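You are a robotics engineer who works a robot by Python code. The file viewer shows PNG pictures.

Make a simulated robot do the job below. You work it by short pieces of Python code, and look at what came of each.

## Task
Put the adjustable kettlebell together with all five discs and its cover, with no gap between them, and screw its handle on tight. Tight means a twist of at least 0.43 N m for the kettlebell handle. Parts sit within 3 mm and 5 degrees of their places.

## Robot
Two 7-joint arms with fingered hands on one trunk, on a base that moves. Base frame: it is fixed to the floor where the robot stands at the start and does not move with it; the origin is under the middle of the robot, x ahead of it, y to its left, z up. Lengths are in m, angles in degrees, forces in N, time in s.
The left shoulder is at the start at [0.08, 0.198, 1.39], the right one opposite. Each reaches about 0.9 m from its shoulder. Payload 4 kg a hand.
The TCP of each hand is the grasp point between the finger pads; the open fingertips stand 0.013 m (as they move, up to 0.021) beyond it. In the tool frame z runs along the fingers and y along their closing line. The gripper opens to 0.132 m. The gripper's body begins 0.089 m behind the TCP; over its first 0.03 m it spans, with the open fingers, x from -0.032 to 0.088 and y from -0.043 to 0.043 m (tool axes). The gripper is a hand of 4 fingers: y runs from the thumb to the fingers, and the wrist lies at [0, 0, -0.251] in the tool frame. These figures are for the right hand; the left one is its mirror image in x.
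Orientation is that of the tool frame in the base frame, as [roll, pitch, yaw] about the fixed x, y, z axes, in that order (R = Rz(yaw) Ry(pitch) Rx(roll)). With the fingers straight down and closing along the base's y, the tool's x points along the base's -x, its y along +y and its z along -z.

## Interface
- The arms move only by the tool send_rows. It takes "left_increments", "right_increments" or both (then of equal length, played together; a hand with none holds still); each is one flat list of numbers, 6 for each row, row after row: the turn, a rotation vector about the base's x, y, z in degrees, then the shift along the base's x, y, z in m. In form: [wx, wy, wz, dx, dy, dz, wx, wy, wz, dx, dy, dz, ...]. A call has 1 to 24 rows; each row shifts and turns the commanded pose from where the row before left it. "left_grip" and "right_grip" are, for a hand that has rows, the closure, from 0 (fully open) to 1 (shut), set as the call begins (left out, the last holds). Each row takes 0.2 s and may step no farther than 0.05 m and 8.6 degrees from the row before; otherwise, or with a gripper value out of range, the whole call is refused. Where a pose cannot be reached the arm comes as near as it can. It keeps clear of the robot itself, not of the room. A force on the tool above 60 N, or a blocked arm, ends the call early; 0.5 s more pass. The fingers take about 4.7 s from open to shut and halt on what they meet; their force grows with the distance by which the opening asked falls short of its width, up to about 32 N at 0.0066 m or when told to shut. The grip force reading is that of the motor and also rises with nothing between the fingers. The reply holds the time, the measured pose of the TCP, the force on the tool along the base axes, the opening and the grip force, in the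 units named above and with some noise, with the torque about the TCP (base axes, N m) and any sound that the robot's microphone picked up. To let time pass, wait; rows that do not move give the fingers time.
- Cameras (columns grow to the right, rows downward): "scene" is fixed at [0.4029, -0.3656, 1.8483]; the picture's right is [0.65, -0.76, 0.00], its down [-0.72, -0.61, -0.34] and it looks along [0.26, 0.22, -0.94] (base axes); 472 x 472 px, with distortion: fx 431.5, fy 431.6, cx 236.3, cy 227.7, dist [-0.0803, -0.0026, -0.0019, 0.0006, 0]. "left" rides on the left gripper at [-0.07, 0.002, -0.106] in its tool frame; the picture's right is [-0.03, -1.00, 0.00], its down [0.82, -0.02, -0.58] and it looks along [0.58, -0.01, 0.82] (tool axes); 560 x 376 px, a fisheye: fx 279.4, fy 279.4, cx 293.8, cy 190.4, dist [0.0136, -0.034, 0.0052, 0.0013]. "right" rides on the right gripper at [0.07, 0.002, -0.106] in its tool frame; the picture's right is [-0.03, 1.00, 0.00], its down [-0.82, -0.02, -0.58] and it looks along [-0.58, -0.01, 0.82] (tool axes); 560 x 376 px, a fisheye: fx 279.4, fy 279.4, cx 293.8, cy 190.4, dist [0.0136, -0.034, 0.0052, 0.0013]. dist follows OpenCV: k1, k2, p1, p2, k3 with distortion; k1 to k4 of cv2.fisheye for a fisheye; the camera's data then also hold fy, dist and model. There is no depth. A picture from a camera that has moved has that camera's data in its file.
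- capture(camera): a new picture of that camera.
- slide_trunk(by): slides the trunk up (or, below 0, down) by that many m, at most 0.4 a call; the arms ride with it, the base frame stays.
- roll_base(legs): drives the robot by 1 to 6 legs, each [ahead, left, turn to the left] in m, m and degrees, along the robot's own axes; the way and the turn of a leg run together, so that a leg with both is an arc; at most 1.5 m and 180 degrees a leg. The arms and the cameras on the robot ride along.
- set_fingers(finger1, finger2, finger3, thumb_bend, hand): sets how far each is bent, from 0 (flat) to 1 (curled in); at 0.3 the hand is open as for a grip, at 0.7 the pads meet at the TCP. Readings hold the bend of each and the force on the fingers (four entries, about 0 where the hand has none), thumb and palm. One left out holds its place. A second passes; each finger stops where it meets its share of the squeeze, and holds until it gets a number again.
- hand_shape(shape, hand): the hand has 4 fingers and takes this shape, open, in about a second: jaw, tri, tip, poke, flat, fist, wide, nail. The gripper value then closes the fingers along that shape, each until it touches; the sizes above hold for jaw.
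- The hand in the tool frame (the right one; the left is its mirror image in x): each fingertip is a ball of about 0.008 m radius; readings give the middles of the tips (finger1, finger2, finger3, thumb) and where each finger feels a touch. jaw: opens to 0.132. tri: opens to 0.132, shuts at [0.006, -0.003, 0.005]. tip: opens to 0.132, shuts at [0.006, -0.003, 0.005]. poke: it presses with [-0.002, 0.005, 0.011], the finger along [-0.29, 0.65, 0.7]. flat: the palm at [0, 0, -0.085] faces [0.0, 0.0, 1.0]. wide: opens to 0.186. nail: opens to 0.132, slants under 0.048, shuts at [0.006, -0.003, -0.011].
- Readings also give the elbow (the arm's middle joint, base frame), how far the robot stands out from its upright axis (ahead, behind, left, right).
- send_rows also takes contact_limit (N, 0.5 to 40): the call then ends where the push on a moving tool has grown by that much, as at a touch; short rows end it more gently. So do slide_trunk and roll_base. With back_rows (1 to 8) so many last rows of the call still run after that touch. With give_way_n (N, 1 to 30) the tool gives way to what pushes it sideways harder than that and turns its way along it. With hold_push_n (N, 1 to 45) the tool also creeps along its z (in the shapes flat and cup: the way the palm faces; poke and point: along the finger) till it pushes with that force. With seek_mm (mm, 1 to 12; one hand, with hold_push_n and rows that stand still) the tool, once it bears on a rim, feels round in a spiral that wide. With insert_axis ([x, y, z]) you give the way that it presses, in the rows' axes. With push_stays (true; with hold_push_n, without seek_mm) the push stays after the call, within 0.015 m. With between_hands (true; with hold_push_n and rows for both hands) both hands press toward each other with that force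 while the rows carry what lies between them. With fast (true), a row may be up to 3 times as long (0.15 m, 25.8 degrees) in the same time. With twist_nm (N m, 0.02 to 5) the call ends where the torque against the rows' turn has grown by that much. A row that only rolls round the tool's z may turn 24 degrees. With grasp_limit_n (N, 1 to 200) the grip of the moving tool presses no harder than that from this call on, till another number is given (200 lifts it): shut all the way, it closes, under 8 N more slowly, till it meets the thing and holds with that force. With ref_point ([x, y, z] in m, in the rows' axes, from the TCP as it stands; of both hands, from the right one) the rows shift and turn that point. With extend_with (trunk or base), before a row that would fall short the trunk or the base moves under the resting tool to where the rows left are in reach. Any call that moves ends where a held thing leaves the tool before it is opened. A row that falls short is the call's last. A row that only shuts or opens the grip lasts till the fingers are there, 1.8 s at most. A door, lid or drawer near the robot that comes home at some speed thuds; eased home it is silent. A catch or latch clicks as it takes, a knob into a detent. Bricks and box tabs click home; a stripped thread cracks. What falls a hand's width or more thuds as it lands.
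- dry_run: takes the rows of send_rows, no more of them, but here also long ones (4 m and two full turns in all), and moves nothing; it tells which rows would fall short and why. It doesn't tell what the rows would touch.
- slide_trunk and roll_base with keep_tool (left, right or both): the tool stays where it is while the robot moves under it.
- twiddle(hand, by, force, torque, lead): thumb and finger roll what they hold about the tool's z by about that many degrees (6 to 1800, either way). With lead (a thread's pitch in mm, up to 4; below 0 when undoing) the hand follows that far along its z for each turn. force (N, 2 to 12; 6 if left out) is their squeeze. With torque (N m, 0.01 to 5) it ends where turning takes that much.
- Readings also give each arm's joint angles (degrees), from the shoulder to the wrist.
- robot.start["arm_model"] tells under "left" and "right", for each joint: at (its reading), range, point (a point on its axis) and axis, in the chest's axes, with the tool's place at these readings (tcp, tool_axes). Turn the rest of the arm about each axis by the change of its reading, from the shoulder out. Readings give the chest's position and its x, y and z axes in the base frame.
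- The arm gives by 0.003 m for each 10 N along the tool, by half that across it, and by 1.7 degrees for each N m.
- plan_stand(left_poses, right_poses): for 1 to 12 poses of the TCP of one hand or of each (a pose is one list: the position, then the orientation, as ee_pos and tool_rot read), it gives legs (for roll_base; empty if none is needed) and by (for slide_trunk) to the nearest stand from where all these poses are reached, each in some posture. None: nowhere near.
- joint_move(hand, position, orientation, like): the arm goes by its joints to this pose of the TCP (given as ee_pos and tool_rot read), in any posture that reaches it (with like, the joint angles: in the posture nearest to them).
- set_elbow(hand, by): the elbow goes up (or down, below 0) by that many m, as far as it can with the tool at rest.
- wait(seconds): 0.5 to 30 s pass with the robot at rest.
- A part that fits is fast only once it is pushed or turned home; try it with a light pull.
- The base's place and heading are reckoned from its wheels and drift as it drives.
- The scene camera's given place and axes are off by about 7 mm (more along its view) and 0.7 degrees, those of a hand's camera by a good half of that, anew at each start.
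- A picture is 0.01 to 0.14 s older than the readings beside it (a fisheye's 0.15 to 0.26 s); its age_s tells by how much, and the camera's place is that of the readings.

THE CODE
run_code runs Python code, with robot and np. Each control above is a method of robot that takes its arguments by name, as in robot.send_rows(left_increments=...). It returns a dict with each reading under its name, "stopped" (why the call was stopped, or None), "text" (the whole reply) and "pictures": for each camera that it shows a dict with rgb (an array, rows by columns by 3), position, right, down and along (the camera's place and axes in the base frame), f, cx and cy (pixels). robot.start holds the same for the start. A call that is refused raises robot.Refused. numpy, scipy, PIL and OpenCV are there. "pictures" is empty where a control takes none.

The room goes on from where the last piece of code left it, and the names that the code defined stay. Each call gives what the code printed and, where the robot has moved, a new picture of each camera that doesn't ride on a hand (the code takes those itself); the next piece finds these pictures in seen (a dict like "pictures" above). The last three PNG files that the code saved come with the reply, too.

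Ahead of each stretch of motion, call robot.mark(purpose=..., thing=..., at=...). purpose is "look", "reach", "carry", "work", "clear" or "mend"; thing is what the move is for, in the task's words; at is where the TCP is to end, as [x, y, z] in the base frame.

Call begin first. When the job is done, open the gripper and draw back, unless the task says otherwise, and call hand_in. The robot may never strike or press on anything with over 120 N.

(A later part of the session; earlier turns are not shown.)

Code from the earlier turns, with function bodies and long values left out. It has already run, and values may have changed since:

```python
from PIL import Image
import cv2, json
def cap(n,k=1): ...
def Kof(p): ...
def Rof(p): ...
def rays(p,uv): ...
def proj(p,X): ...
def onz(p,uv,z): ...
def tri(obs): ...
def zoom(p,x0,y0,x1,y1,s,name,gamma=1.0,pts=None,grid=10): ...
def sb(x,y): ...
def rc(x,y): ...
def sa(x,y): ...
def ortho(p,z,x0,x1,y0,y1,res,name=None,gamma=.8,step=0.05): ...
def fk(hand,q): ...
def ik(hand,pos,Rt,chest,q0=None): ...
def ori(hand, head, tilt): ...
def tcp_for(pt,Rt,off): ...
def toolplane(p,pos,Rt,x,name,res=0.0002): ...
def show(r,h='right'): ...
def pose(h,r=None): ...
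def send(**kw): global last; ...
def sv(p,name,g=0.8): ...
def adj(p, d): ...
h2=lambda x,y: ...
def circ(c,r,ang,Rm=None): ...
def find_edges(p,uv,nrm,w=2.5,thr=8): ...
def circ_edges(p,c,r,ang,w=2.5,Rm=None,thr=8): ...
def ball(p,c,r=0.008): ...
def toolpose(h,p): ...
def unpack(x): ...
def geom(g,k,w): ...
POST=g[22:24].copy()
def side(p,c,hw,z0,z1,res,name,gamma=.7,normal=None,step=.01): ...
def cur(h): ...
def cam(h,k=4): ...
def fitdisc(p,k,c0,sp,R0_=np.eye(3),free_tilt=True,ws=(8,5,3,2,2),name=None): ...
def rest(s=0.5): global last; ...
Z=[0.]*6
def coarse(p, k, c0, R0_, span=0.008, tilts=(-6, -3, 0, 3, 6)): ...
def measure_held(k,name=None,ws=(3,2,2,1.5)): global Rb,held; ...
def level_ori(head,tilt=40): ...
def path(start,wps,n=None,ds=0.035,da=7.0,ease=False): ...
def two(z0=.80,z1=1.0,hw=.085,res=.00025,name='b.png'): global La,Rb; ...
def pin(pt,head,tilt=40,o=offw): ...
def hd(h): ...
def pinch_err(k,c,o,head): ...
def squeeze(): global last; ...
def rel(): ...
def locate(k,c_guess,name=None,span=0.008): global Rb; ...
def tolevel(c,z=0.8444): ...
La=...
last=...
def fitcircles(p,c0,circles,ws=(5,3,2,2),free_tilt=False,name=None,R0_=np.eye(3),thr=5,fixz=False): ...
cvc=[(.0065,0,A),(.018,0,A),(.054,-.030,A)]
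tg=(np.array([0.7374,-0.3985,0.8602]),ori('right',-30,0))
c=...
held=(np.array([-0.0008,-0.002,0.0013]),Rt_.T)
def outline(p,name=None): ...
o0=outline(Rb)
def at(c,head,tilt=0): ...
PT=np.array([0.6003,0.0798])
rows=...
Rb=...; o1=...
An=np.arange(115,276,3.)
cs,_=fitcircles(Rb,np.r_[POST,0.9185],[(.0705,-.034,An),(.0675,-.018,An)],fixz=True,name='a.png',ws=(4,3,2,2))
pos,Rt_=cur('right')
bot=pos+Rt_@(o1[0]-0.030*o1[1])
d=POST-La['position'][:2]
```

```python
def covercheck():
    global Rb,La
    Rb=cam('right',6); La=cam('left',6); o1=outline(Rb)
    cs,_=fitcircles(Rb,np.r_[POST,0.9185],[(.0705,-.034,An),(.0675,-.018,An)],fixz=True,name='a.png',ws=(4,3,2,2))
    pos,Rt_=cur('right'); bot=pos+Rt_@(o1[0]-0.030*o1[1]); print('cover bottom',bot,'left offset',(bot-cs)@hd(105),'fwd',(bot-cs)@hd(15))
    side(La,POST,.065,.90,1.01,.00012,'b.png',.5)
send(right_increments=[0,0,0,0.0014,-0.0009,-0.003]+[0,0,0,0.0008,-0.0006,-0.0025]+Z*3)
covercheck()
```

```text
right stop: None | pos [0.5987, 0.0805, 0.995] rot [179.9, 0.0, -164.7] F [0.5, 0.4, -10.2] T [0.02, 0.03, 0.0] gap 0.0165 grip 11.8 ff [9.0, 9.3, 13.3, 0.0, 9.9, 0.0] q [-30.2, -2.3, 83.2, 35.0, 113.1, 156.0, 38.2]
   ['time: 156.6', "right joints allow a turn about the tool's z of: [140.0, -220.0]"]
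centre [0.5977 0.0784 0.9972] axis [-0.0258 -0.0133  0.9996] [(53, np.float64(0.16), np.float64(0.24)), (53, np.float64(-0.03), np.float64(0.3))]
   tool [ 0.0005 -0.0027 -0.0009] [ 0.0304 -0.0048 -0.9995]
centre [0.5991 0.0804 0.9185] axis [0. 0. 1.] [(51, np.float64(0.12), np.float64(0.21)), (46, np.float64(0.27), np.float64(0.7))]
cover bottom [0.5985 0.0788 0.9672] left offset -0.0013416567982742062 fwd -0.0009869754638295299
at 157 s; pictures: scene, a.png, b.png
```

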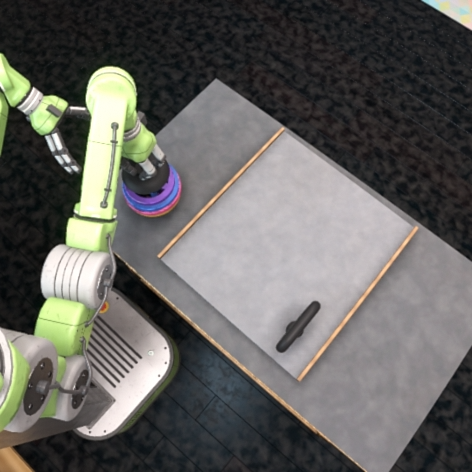

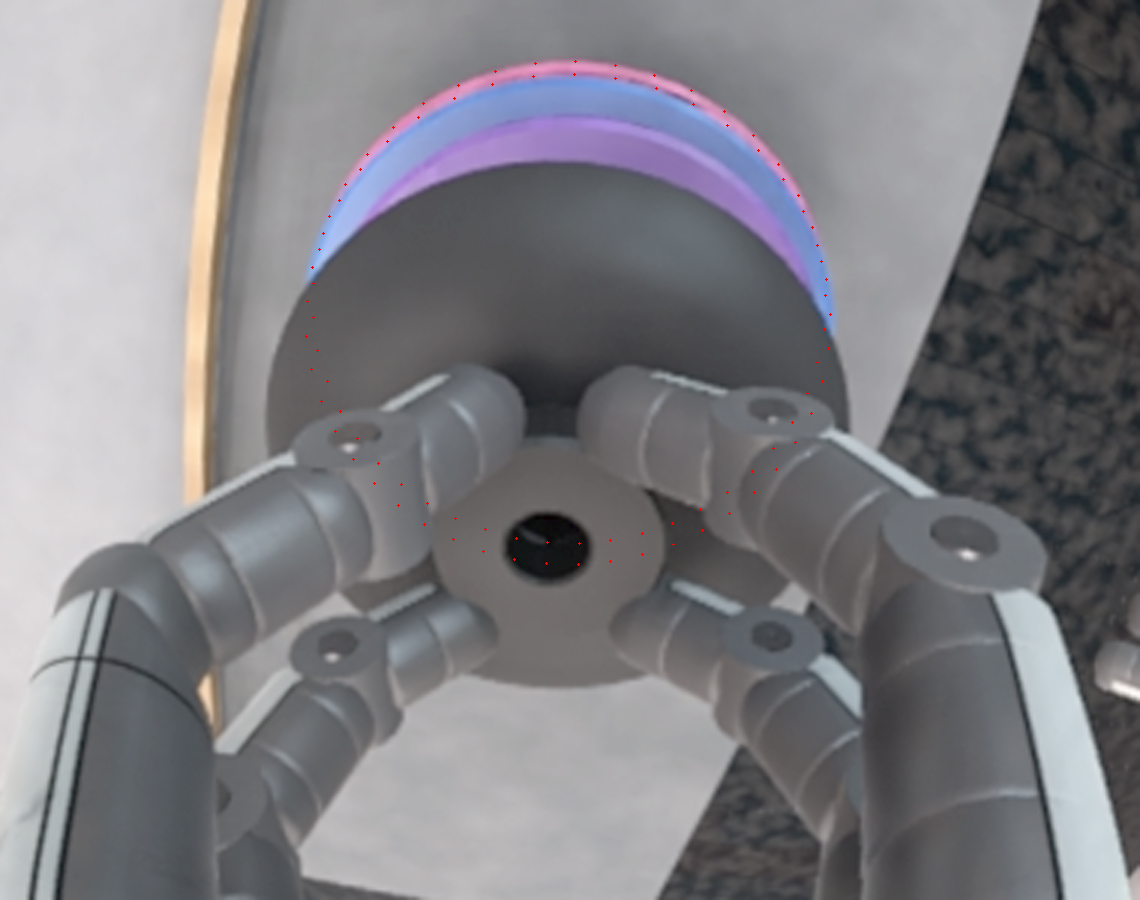

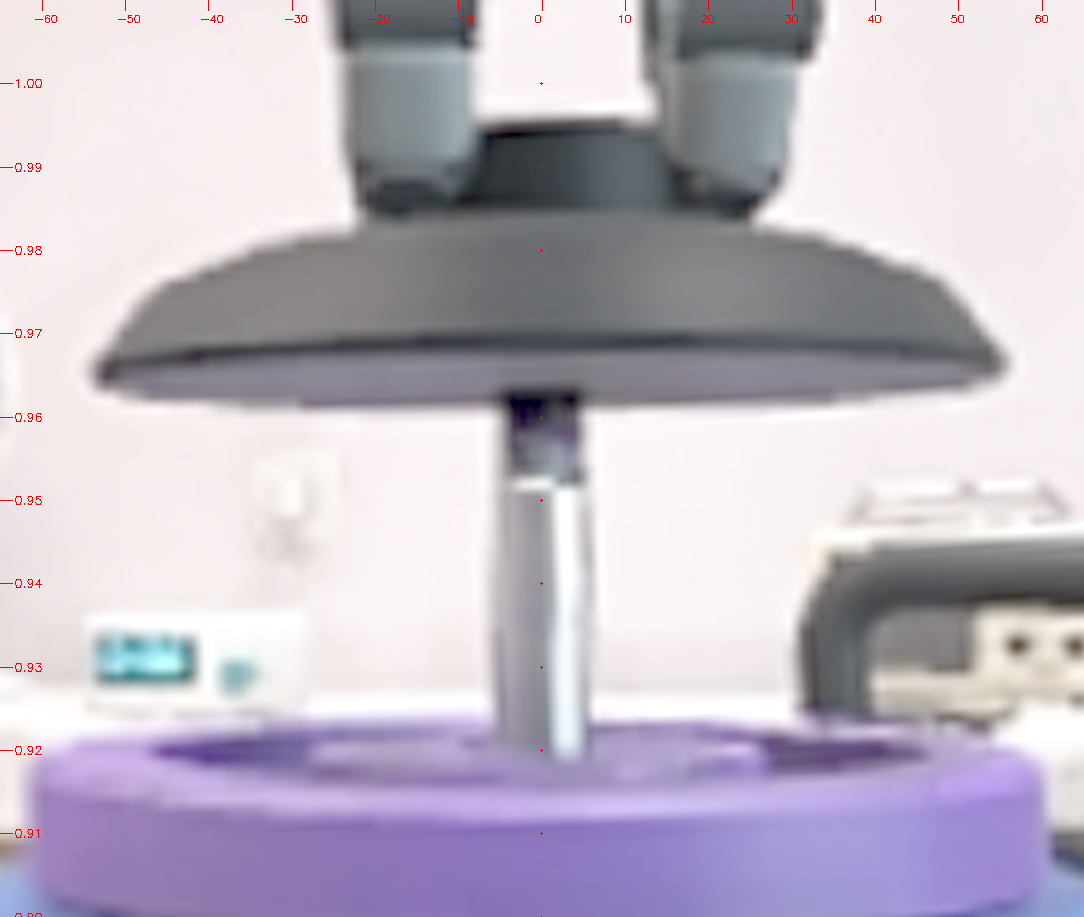

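```python
d=0.0007*hd(14)+0.0006*hd(104)
send(right_increments=[0,0,0,d[0],d[1],-0.001]+[0,0,0,0,0,-0.002]*3+[0,0,0,0,0,-0.004]*9+[0,0,0,0,0,-0.002]*2+[0,0,0,0,0,-0.001]*3,contact_limit=7)
rest(); print(last['right_mean force']); covercheck()
```

```text
right stop: stopped in row 16 (right hand): the force on the tool changed by as much as was asked; the commanded pose now lies on the row's line, as far along as the tool got | pos [0.6001, 0.0828, 0.952] rot [179.9, 0.1, -164.7] F [-2.2, 0.6, -6.8] T [0.04, -0.01, 0.0] gap 0.0165 grip 11.9 ff [10.7, 10.2, 13.4, 0.0, 10.1, 0.0] q [-30.2, -3.5, 76.2, 39.6, 121.0, 146.6, 46.1]
   ['time: 160.3', "right joints allow a turn about the tool's z of: [140.0, -230.0]", "stopped in row 16 (right hand): the force on the tool changed by as much as was asked; the commanded pose now lies on the row's line, as far along as the tool got"]
[-1.49, 1.83, -7.67]
centre [0.6004 0.079  0.9528] axis [-0.0326  0.0025  0.9995] [(50, np.float64(-0.01), np.float64(0.29)), (52, np.float64(0.04), np.float64(0.23))]
   tool [ 0.0002 -0.0021 -0.0013] [ 0.0303  0.0108 -0.9995]
centre [0.6011 0.0791 0.9185] axis [0. 0. 1.] [(48, np.float64(0.26), np.float64(0.27)), (51, np.float64(-0.23), np.float64(0.58))]
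cover bottom [0.6013 0.0789 0.9228] left offset -0.00017608656163313106 fwd 0.00021918044432031318
at 161 s; pictures: scene, a.png, b.png
```

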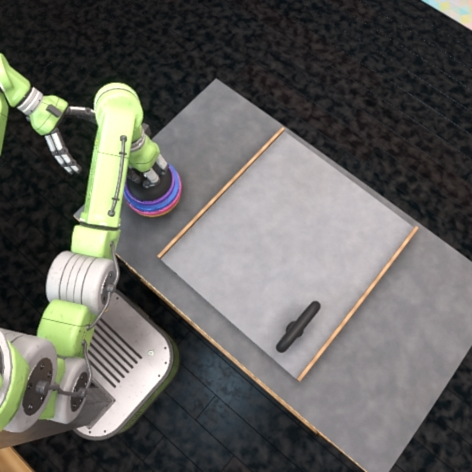

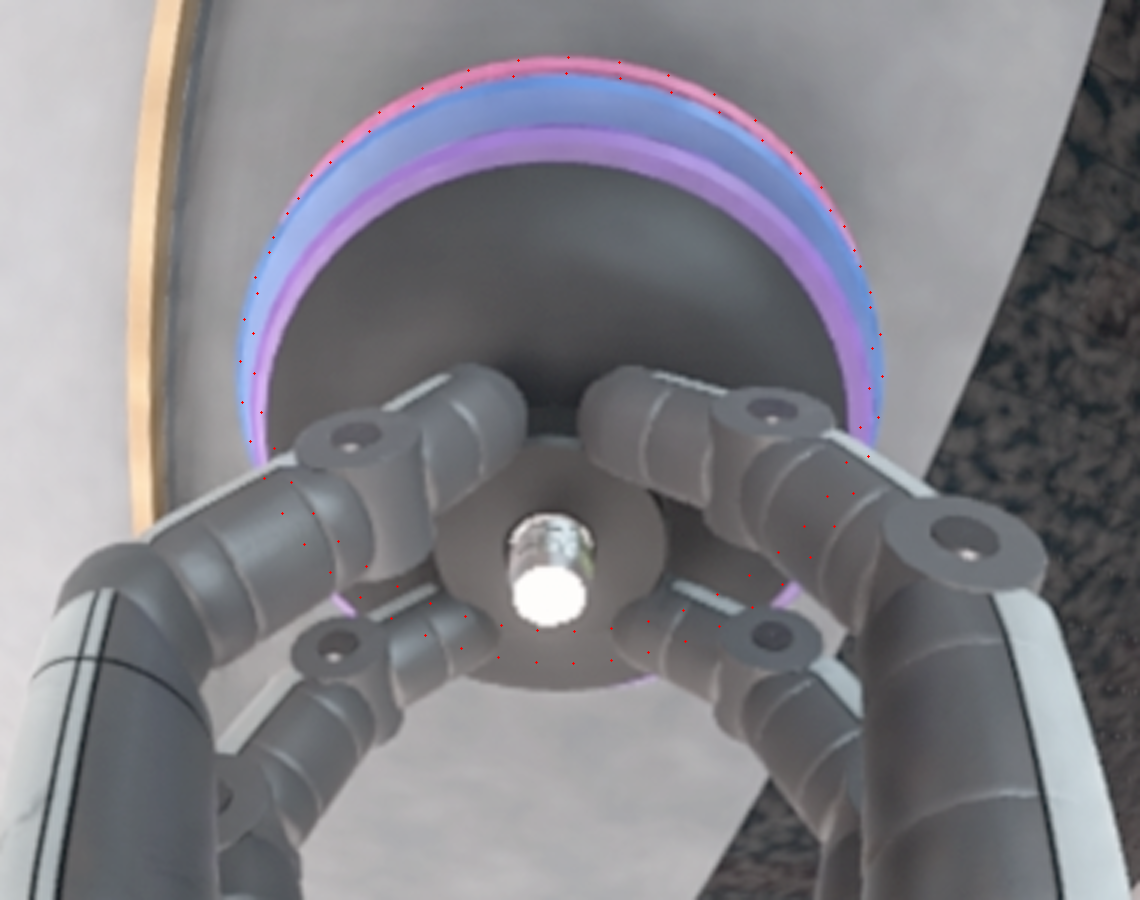

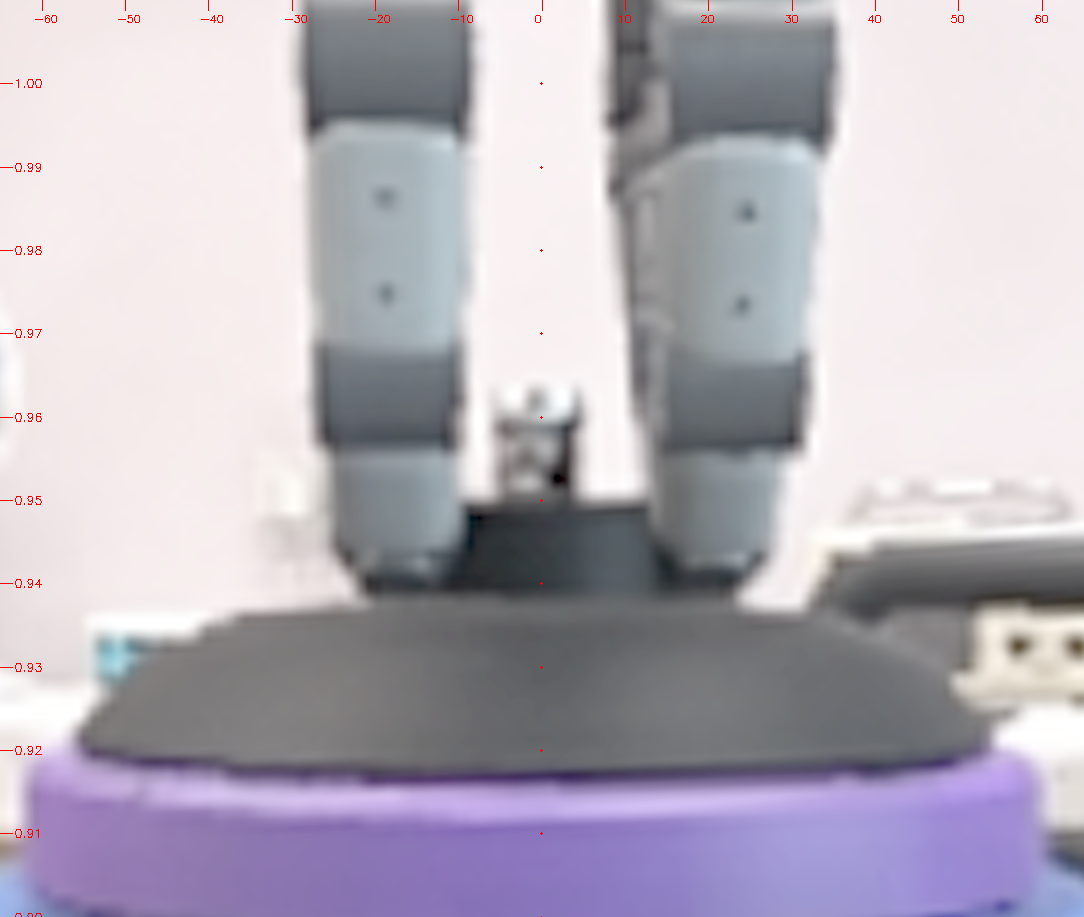

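```python
robot.mark(purpose='clear',thing='cover',at=[0.60,0.082,1.007])
send(right_increments=[0,0,0,0,0,-0.0004]+Z*2,right_grip=1-0.045/0.186)
if max(last['right_finger forces'])>1: rest(); show(last)
if max(last['right_finger forces'])<1:
    last=robot.slide_trunk(by=0.055); show(last); show(last,'left'); print(last['chest position'])
    Rb=cam('right',6); RPost=Rb; sv(Rb,'c.png')
    H=np.array([0.567,-0.3975,0.934])
    rows=path(cur('right'),[((0.635,-0.13,1.01),ori('right',8,0)),((0.585,-0.36,1.0),ori('right',0,0)),((H[0],H[1],0.975),ori('right',-0.7,0))],ds=.038,ease=True)+Z*3
    d=robot.dry_run(right_increments=rows)['text']; print(len(rows)/6,d)
    if d.startswith('every'):
        robot.mark(purpose='reach',thing='kettlebell handle',at=[H[0],H[1],0.938])
        send(right_increments=rows); print(last['chest position'])
        Rb=cam('right',6); sv(Rb,'a.png'); La=cam('left',6); side(La,POST,.085,.80,1.0,.00025,'b.png',.6)
        ortho(Rb,.934,.49,.65,-.44,-.355,.0002,'c.png',.6,step=.01)
```

```text
right stop: None | pos [0.5997, 0.0824, 0.9523] rot [-180.0, 0.1, -164.7] F [1.4, 0.7, -0.2] T [0.0, -0.01, 0.0] gap 0.0461 grip 0.0 ff [0.1, 0.0, 0.0, 0.0, 0.0, 0.0] q [-30.1, -3.5, 76.0, 39.7, 121.1, 146.5, 46.1]
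   ['time: 162.2', "right joints allow a turn about the tool's z of: [140.0, -230.0]"]
right stop: None | pos [0.5996, 0.0821, 1.0055] rot [179.9, 0.1, -164.7] F [-0.3, 0.4, 0.1] T [0.0, -0.02, -0.01] gap 0.0463 grip 0.1 ff [0.0, 0.0, 0.0, 0.1, 0.0, 0.0] q [-30.2, -3.3, 75.8, 39.7, 121.1, 146.5, 46.2]
left stop: None | pos [0.5734, 0.2743, 0.9654] rot [179.8, -39.6, -69.8] F [0.0, -0.6, -0.4] T [0.0, -0.03, 0.0] gap 0.1319 grip 0.1 ff [0.0, 0.0, 0.1, 0.0, 0.0, 0.0] q [29.5, -20.9, 55.5, 76.2, 163.7, 146.5, -52.4]
[0.1253, 0.0486, 1.3599]
19.0 every row is in reach
right fingertips at the last pose, as now bent (base frame): [[0.551, -0.367, 0.97], [0.587, -0.367, 0.97], [0.586, -0.429, 0.97], [0.55, -0.429, 0.97]]
right stop: None | pos [0.5688, -0.3975, 0.9759] rot [179.8, 0.2, 179.0] F [-0.3, 0.6, 0.4] T [0.0, -0.01, 0.03] gap 0.0463 grip 0.1 ff [0.0, 0.0, 0.0, 0.0, 0.0, 0.0] q [34.5, -11.2, 80.8, 37.7, 128.8, 136.6, 5.2]
   ['time: 167.9', "right joints allow a turn about the tool's z of: [190.0, -180.0]"]
[0.1257, 0.0465, 1.3619]
at 168 s; pictures: scene, a.png, b.png, c.png
```

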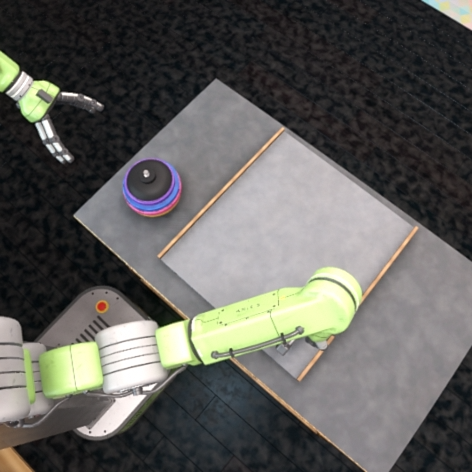

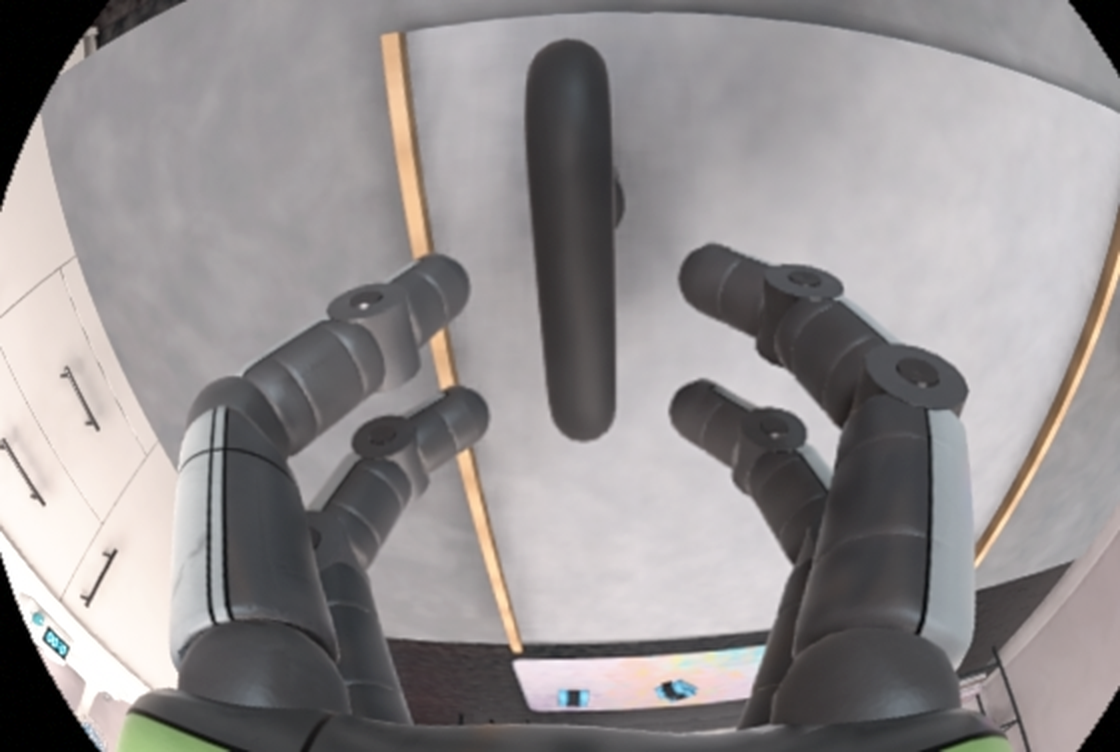

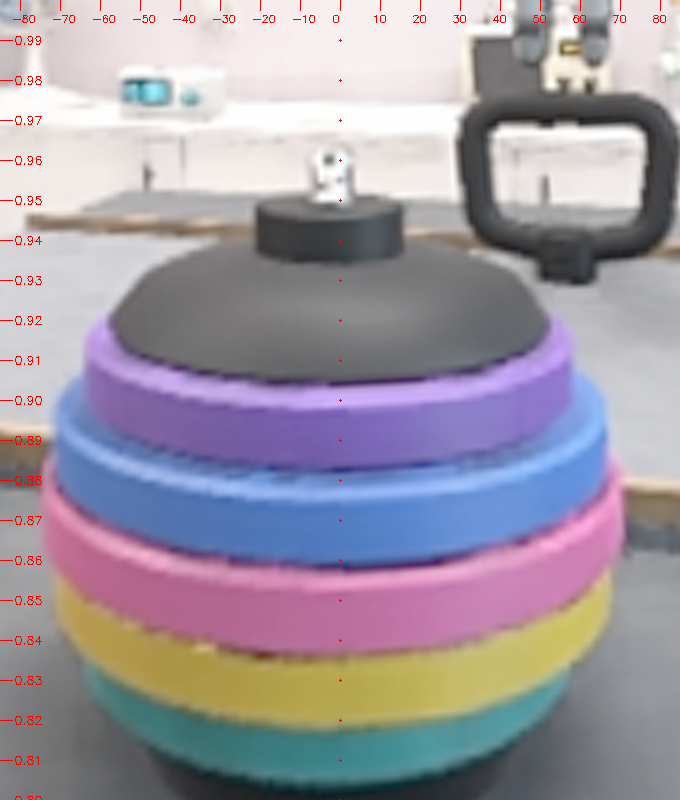

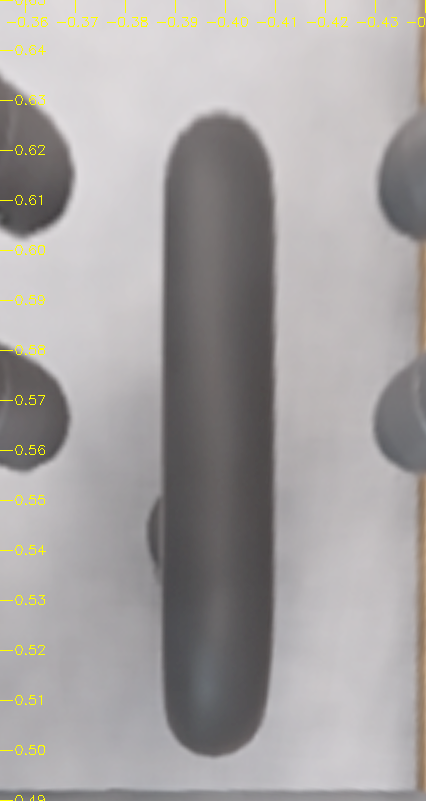

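```python
RH3=Rb
tg=(np.array([0.5665,-0.3988,0.9378]),ori('right',-0.2,0))
send(right_increments=path(cur('right'),[(tg[0]+[0,0,.02],tg[1]),tg],ds=0.005)+Z*3,right_grip=1-0.034/0.186,contact_limit=4)
print(cur('right')[0]-tg[0],last['right_fingertips'])
Rb=cam('right',6); sv(Rb,'a.png'); ortho(Rb,.934,.49,.65,-.44,-.355,.0002,'c.png',.6,step=.01)
La=cam('left',6); side(La,H,.09,.81,1.02,.00025,'b.png',.6,normal=[0,-1,0]);
```

```text
right stop: None | pos [0.5667, -0.3995, 0.9364] rot [-179.9, -0.3, 179.7] F [-0.4, 0.2, 0.6] T [0.02, 0.03, -0.01] gap 0.035 grip 0.0 ff [0.1, 0.1, 0.0, 0.1, 0.0, 0.0] q [34.4, -11.0, 74.2, 40.3, 132.6, 130.4, 8.9]
   ['time: 170.3', "right joints allow a turn about the tool's z of: [190.0, -190.0]"]
[ 0.0002  0.0018 -0.0019] [[0.0184, 0.0252, 0.0058], [-0.0182, 0.0252, 0.006], [-0.0179, -0.0249, 0.005], [0.0176, -0.025, 0.0045]]
at 170 s; pictures: scene, a.png, c.png, b.png
```

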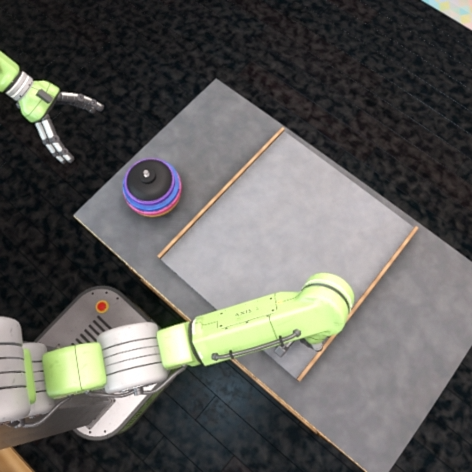

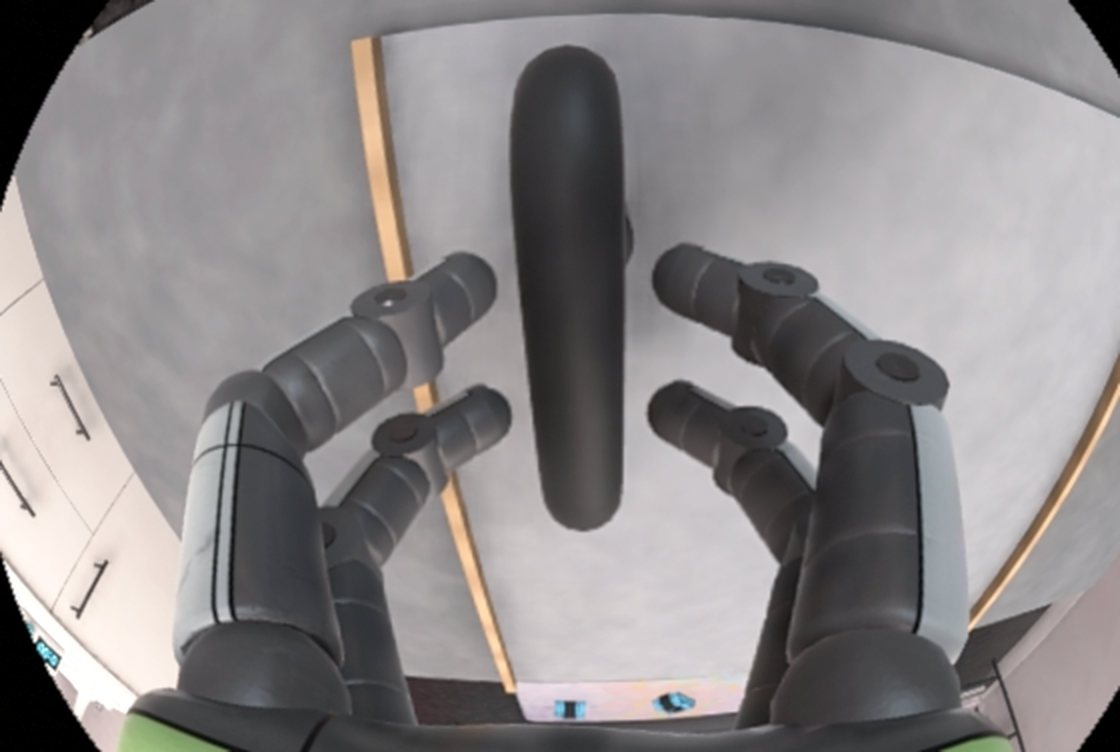

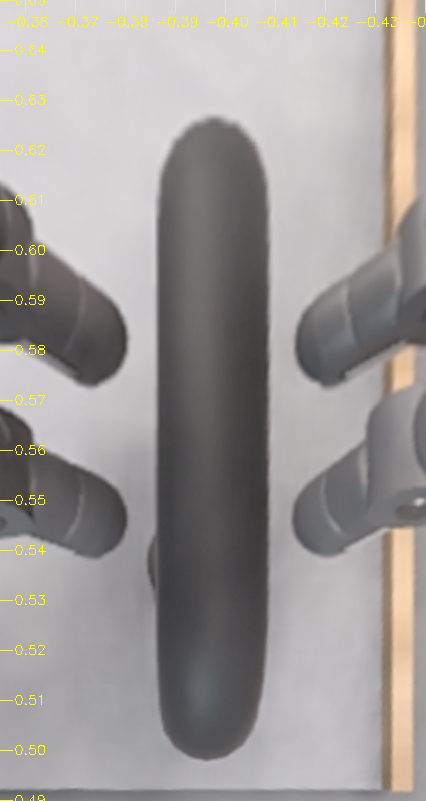

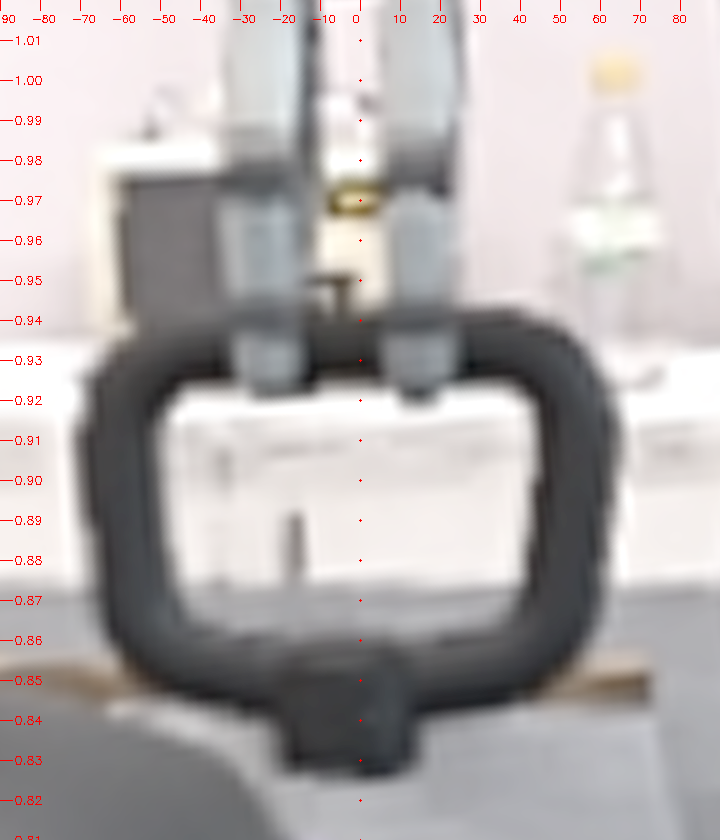

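```python
RH4=Rb
send(right_increments=[0,0,0,-0.0005,-0.0002,0.0012]+Z*2,right_grip=1.0,grasp_limit_n=200)
rest(1.0); show(last); print(last['right_fingertips'],last['right_touch'])
Rb=cam('right',6); sv(Rb,'a.png'); ortho(Rb,.934,.49,.65,-.44,-.355,.0002,'c.png',.6,step=.01)
La=cam('left',6); side(La,H,.09,.81,1.02,.00025,'b.png',.6,normal=[0,-1,0]);
pos,Rt_=cur('right'); print(pos,Rt_[:,2])
```

```text
right stop: None | pos [0.5668, -0.3996, 0.9385] rot [-179.9, -0.3, 179.7] F [0.1, 1.3, -0.7] T [0.03, -0.02, 0.0] gap 0.0201 grip 28.7 ff [2.2, 2.0, 1.8, 0.0, 1.6, 0.0] q [34.5, -11.1, 74.5, 40.3, 132.4, 130.7, 8.5]
   ['time: 171.4', "right joints allow a turn about the tool's z of: [190.0, -190.0]"]
right stop: None | pos [0.5662, -0.3998, 0.9368] rot [-179.9, -0.4, 179.6] F [0.2, 0.7, 0.6] T [0.04, 0.06, -0.03] gap 0.02 grip 31.5 ff [29.4, 27.9, 27.6, 0.0, 29.5, 0.1] q [34.5, -11.1, 74.4, 40.2, 132.4, 130.6, 8.6]
[[0.0182, 0.0158, 0.0047], [-0.0185, 0.0151, 0.0038], [-0.0184, -0.0159, 0.0036], [0.0183, -0.0156, 0.0041]] [[0.0178, 0.0121, 0.0043], [-0.0176, 0.0114, 0.0037], [-0.0175, -0.0114, 0.0036], [0.0174, -0.0112, 0.0042]]
[ 0.5663 -0.3984  0.9358] [-0.0085  0.0004 -1.    ]
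at 172 s; pictures: scene, a.png, c.png, b.png
```

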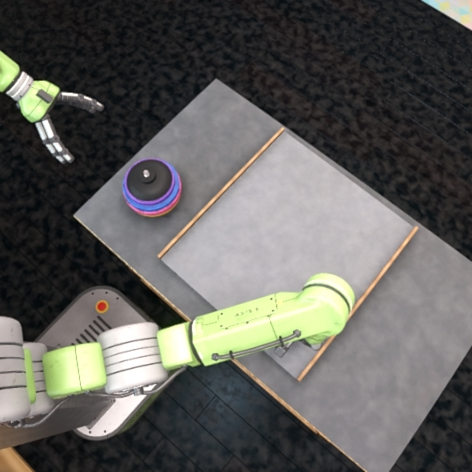

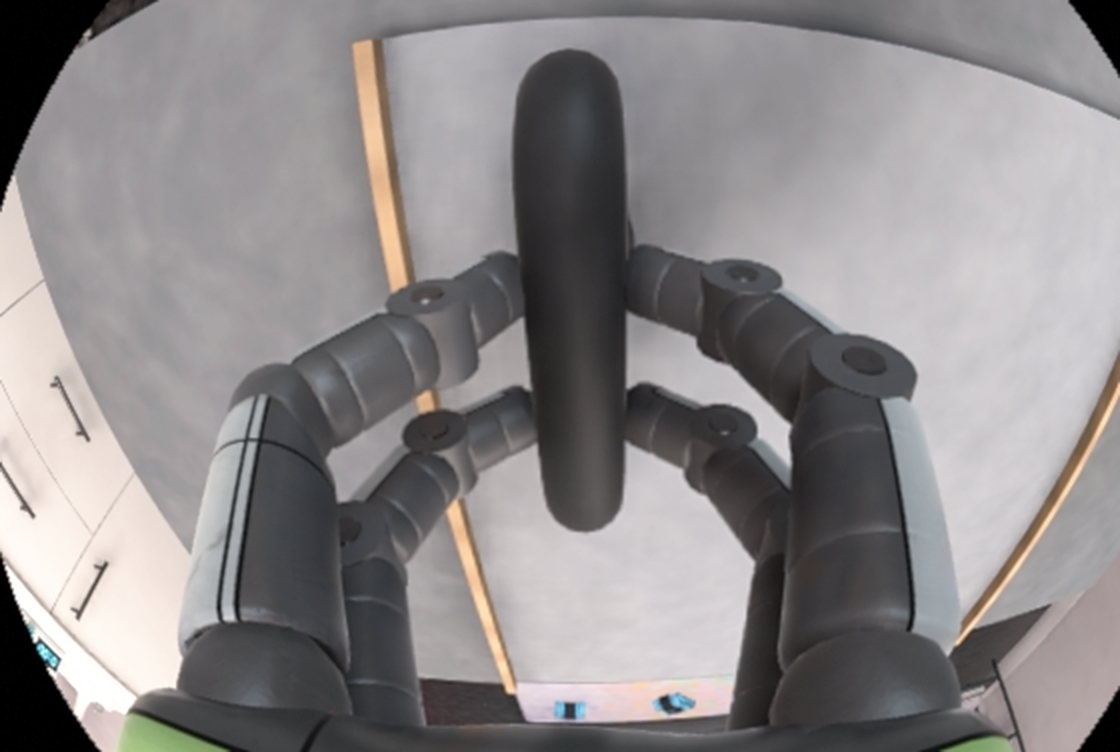

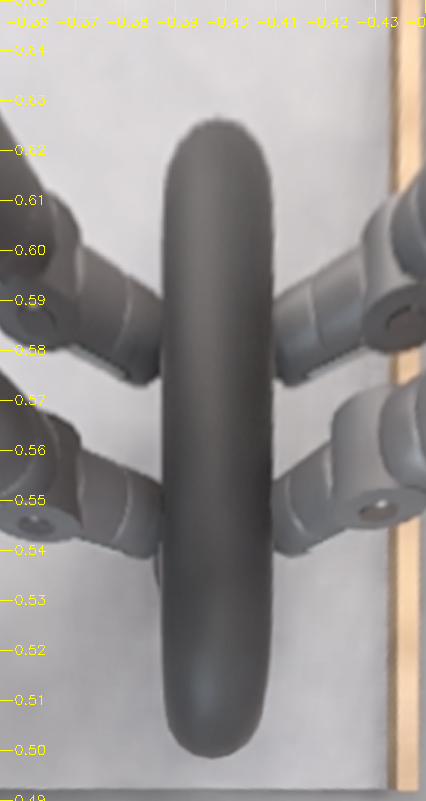

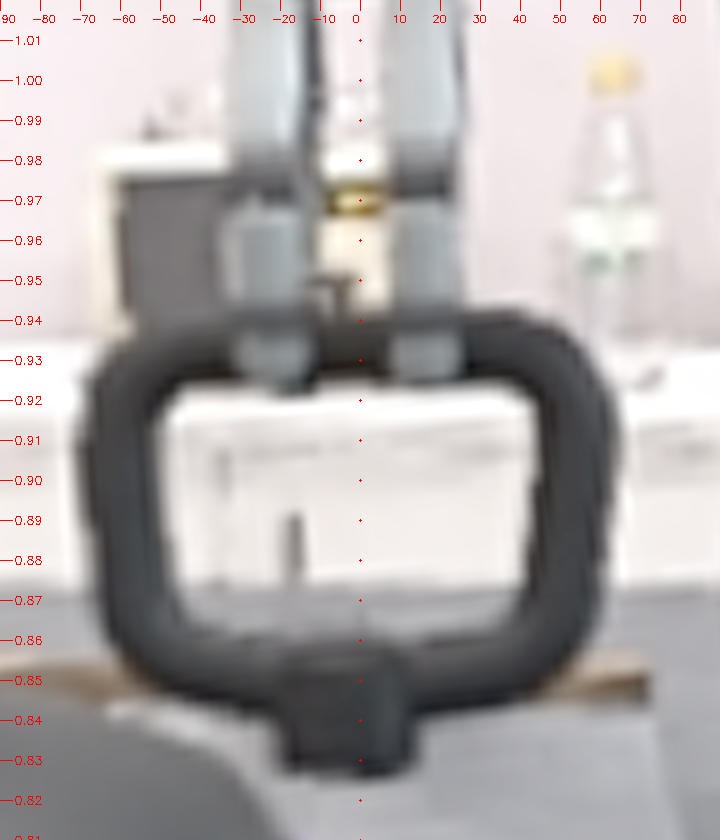

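```python
RH5=Rb
held=(Rt_.T@(np.array([0.566,-0.3986,0.8284])-pos),Rt_.T); print(held[0])
PT=np.array([0.6008,0.0797])
p0=cur('right')
rows=path(p0,[at((0.578,-0.385,0.86),18),at((0.655,-0.22,0.925),80),at((0.665,-0.04,0.974),145),at(np.r_[PT,0.971],193)],n=28,ds=.03,da=7.5,ease=True)
rr=np.array(rows).reshape(-1,6); print(np.linalg.norm(rr[:,:3],axis=1).max(),np.linalg.norm(rr[:,3:],axis=1).max())
d=robot.dry_run(right_increments=[float(v) for v in (rr[0::2]+rr[1::2]).ravel()])['text']; print(d)
if d.startswith('every'):
    robot.mark(purpose='carry',thing='kettlebell handle',at=[PT[0],PT[1],1.065])
    send(right_increments=rows[:42])
    if not last['stopped']:
        send(right_increments=rows[42:]+Z*3); print(last['chest position'],last.get('right_mean force'))
        pos,Rt_=cur('right'); print('hub',pos+Rt_@held[0],'axis',(Rt_@held[1])[:,2])
        Rb=cam('right',6); sv(Rb,'a.png'); La=cam('left',6); side(La,POST,.085,.90,1.10,.0002,'b.png',.6)
```

```text
[-0.0006 -0.0002  0.1074]
7.434046762243733 0.026953100685784517
every row is in reach
right fingertips at the last pose, as now bent (base frame): [[0.621, 0.067, 1.077], [0.586, 0.059, 1.078], [0.579, 0.09, 1.078], [0.614, 0.098, 1.078]]
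right stop: None | pos [0.6168, -0.3287, 1.0029] rot [-180.0, 0.0, -135.5] F [-0.2, -0.5, -10.3] T [-0.05, -0.02, 0.05] gap 0.0201 grip 32.4 ff [29.4, 28.1, 27.7, 0.1, 29.7, 0.0] q [23.5, -9.2, 87.6, 29.4, 127.9, 137.5, -29.9]
   ['time: 174.3', "right joints allow a turn about the tool's z of: [220.0, -140.0]"]
right stop: None | pos [0.5984, 0.0789, 1.081] rot [-179.8, 0.2, 12.9] F [-0.8, -0.2, -10.0] T [0.0, 0.0, -0.03] gap 0.0201 grip 31.7 ff [29.3, 27.8, 27.2, 0.0, 29.8, 0.0] q [-29.9, -0.5, 96.3, 18.3, 117.2, 151.4, -135.7]
   ['time: 179.7', "right joints allow a turn about the tool's z of: [320.0, -30.0]"]
[0.1266, 0.048, 1.3577] [0.03, 0.27, -9.07]
hub [0.5981 0.0783 0.9749] axis [ 0.0111 -0.0021  0.9999]
at 180 s; pictures: scene, a.png, b.png
```

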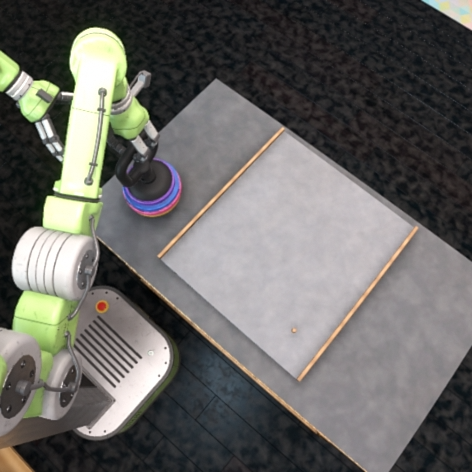

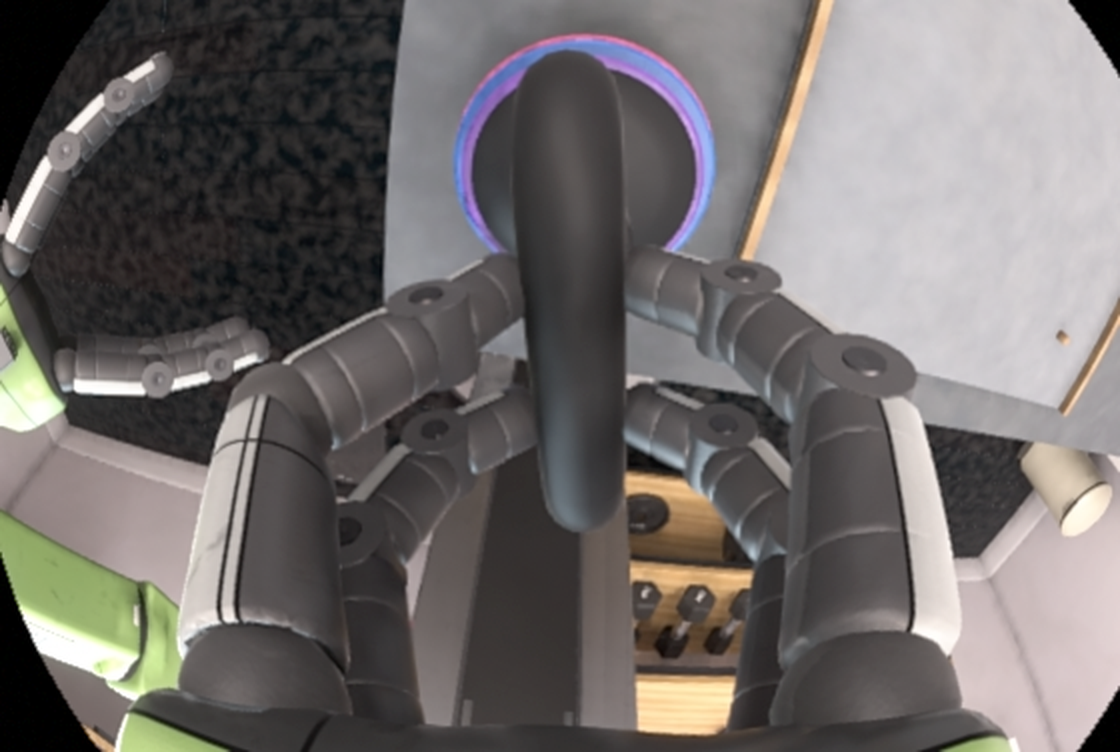

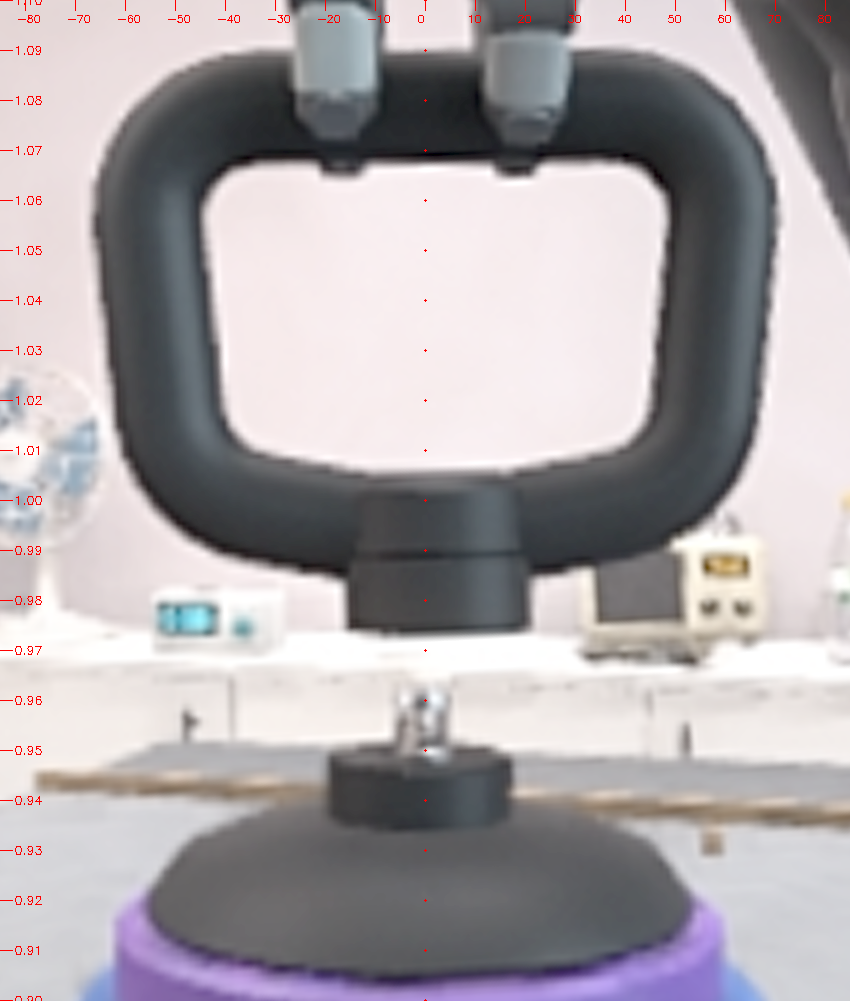

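```python
def handlecheck(head=193,z0=.92,z1=1.01):
    global Rb,La
    Rb=cam('right',6); La=cam('left',6)
    An=np.r_[np.arange(-125,-25,3.),np.arange(5,125,3.)]+head-180
    cs,_=fitcircles(Rb,np.r_[POST,0.9195],[(.0675,-.018,np.arange(0,360,3.)),(.054,0.001,np.arange(0,360,3.))],fixz=True,name='a.png',ws=(3,2,2,1.5),thr=12)
    pos,Rt_=cur('right'); bot=pos+Rt_@held[0]; print('hub bottom',bot,'left offset %.4f fwd %.4f'%((bot-cs)@hd(103),(bot-cs)@hd(13)),'axis',(Rt_@held[1])[:,2])
    side(La,POST,.06,z0,z1,.0001,'b.png',.5)
handlecheck()
a=np.hstack([cv2.resize(((p['rgb'][15:160,245:335]/255.)**.5*255).astype(np.uint8),None,fx=6,fy=6,interpolation=cv2.INTER_CUBIC) for p in(RH5,Rb)]); Image.fromarray(a).save('c.png')
```

```text
centre [0.6029 0.0788 0.9195] axis [-0.  0.  1.] [(84, np.float64(0.02), np.float64(0.17)), (54, np.float64(-0.17), np.float64(0.77))]
hub bottom [0.5981 0.0783 0.9749] left offset 0.0006 fwd -0.0048 axis [ 0.0111 -0.0021  0.9999]
at 180 s; pictures: a.png, b.png, c.png
```

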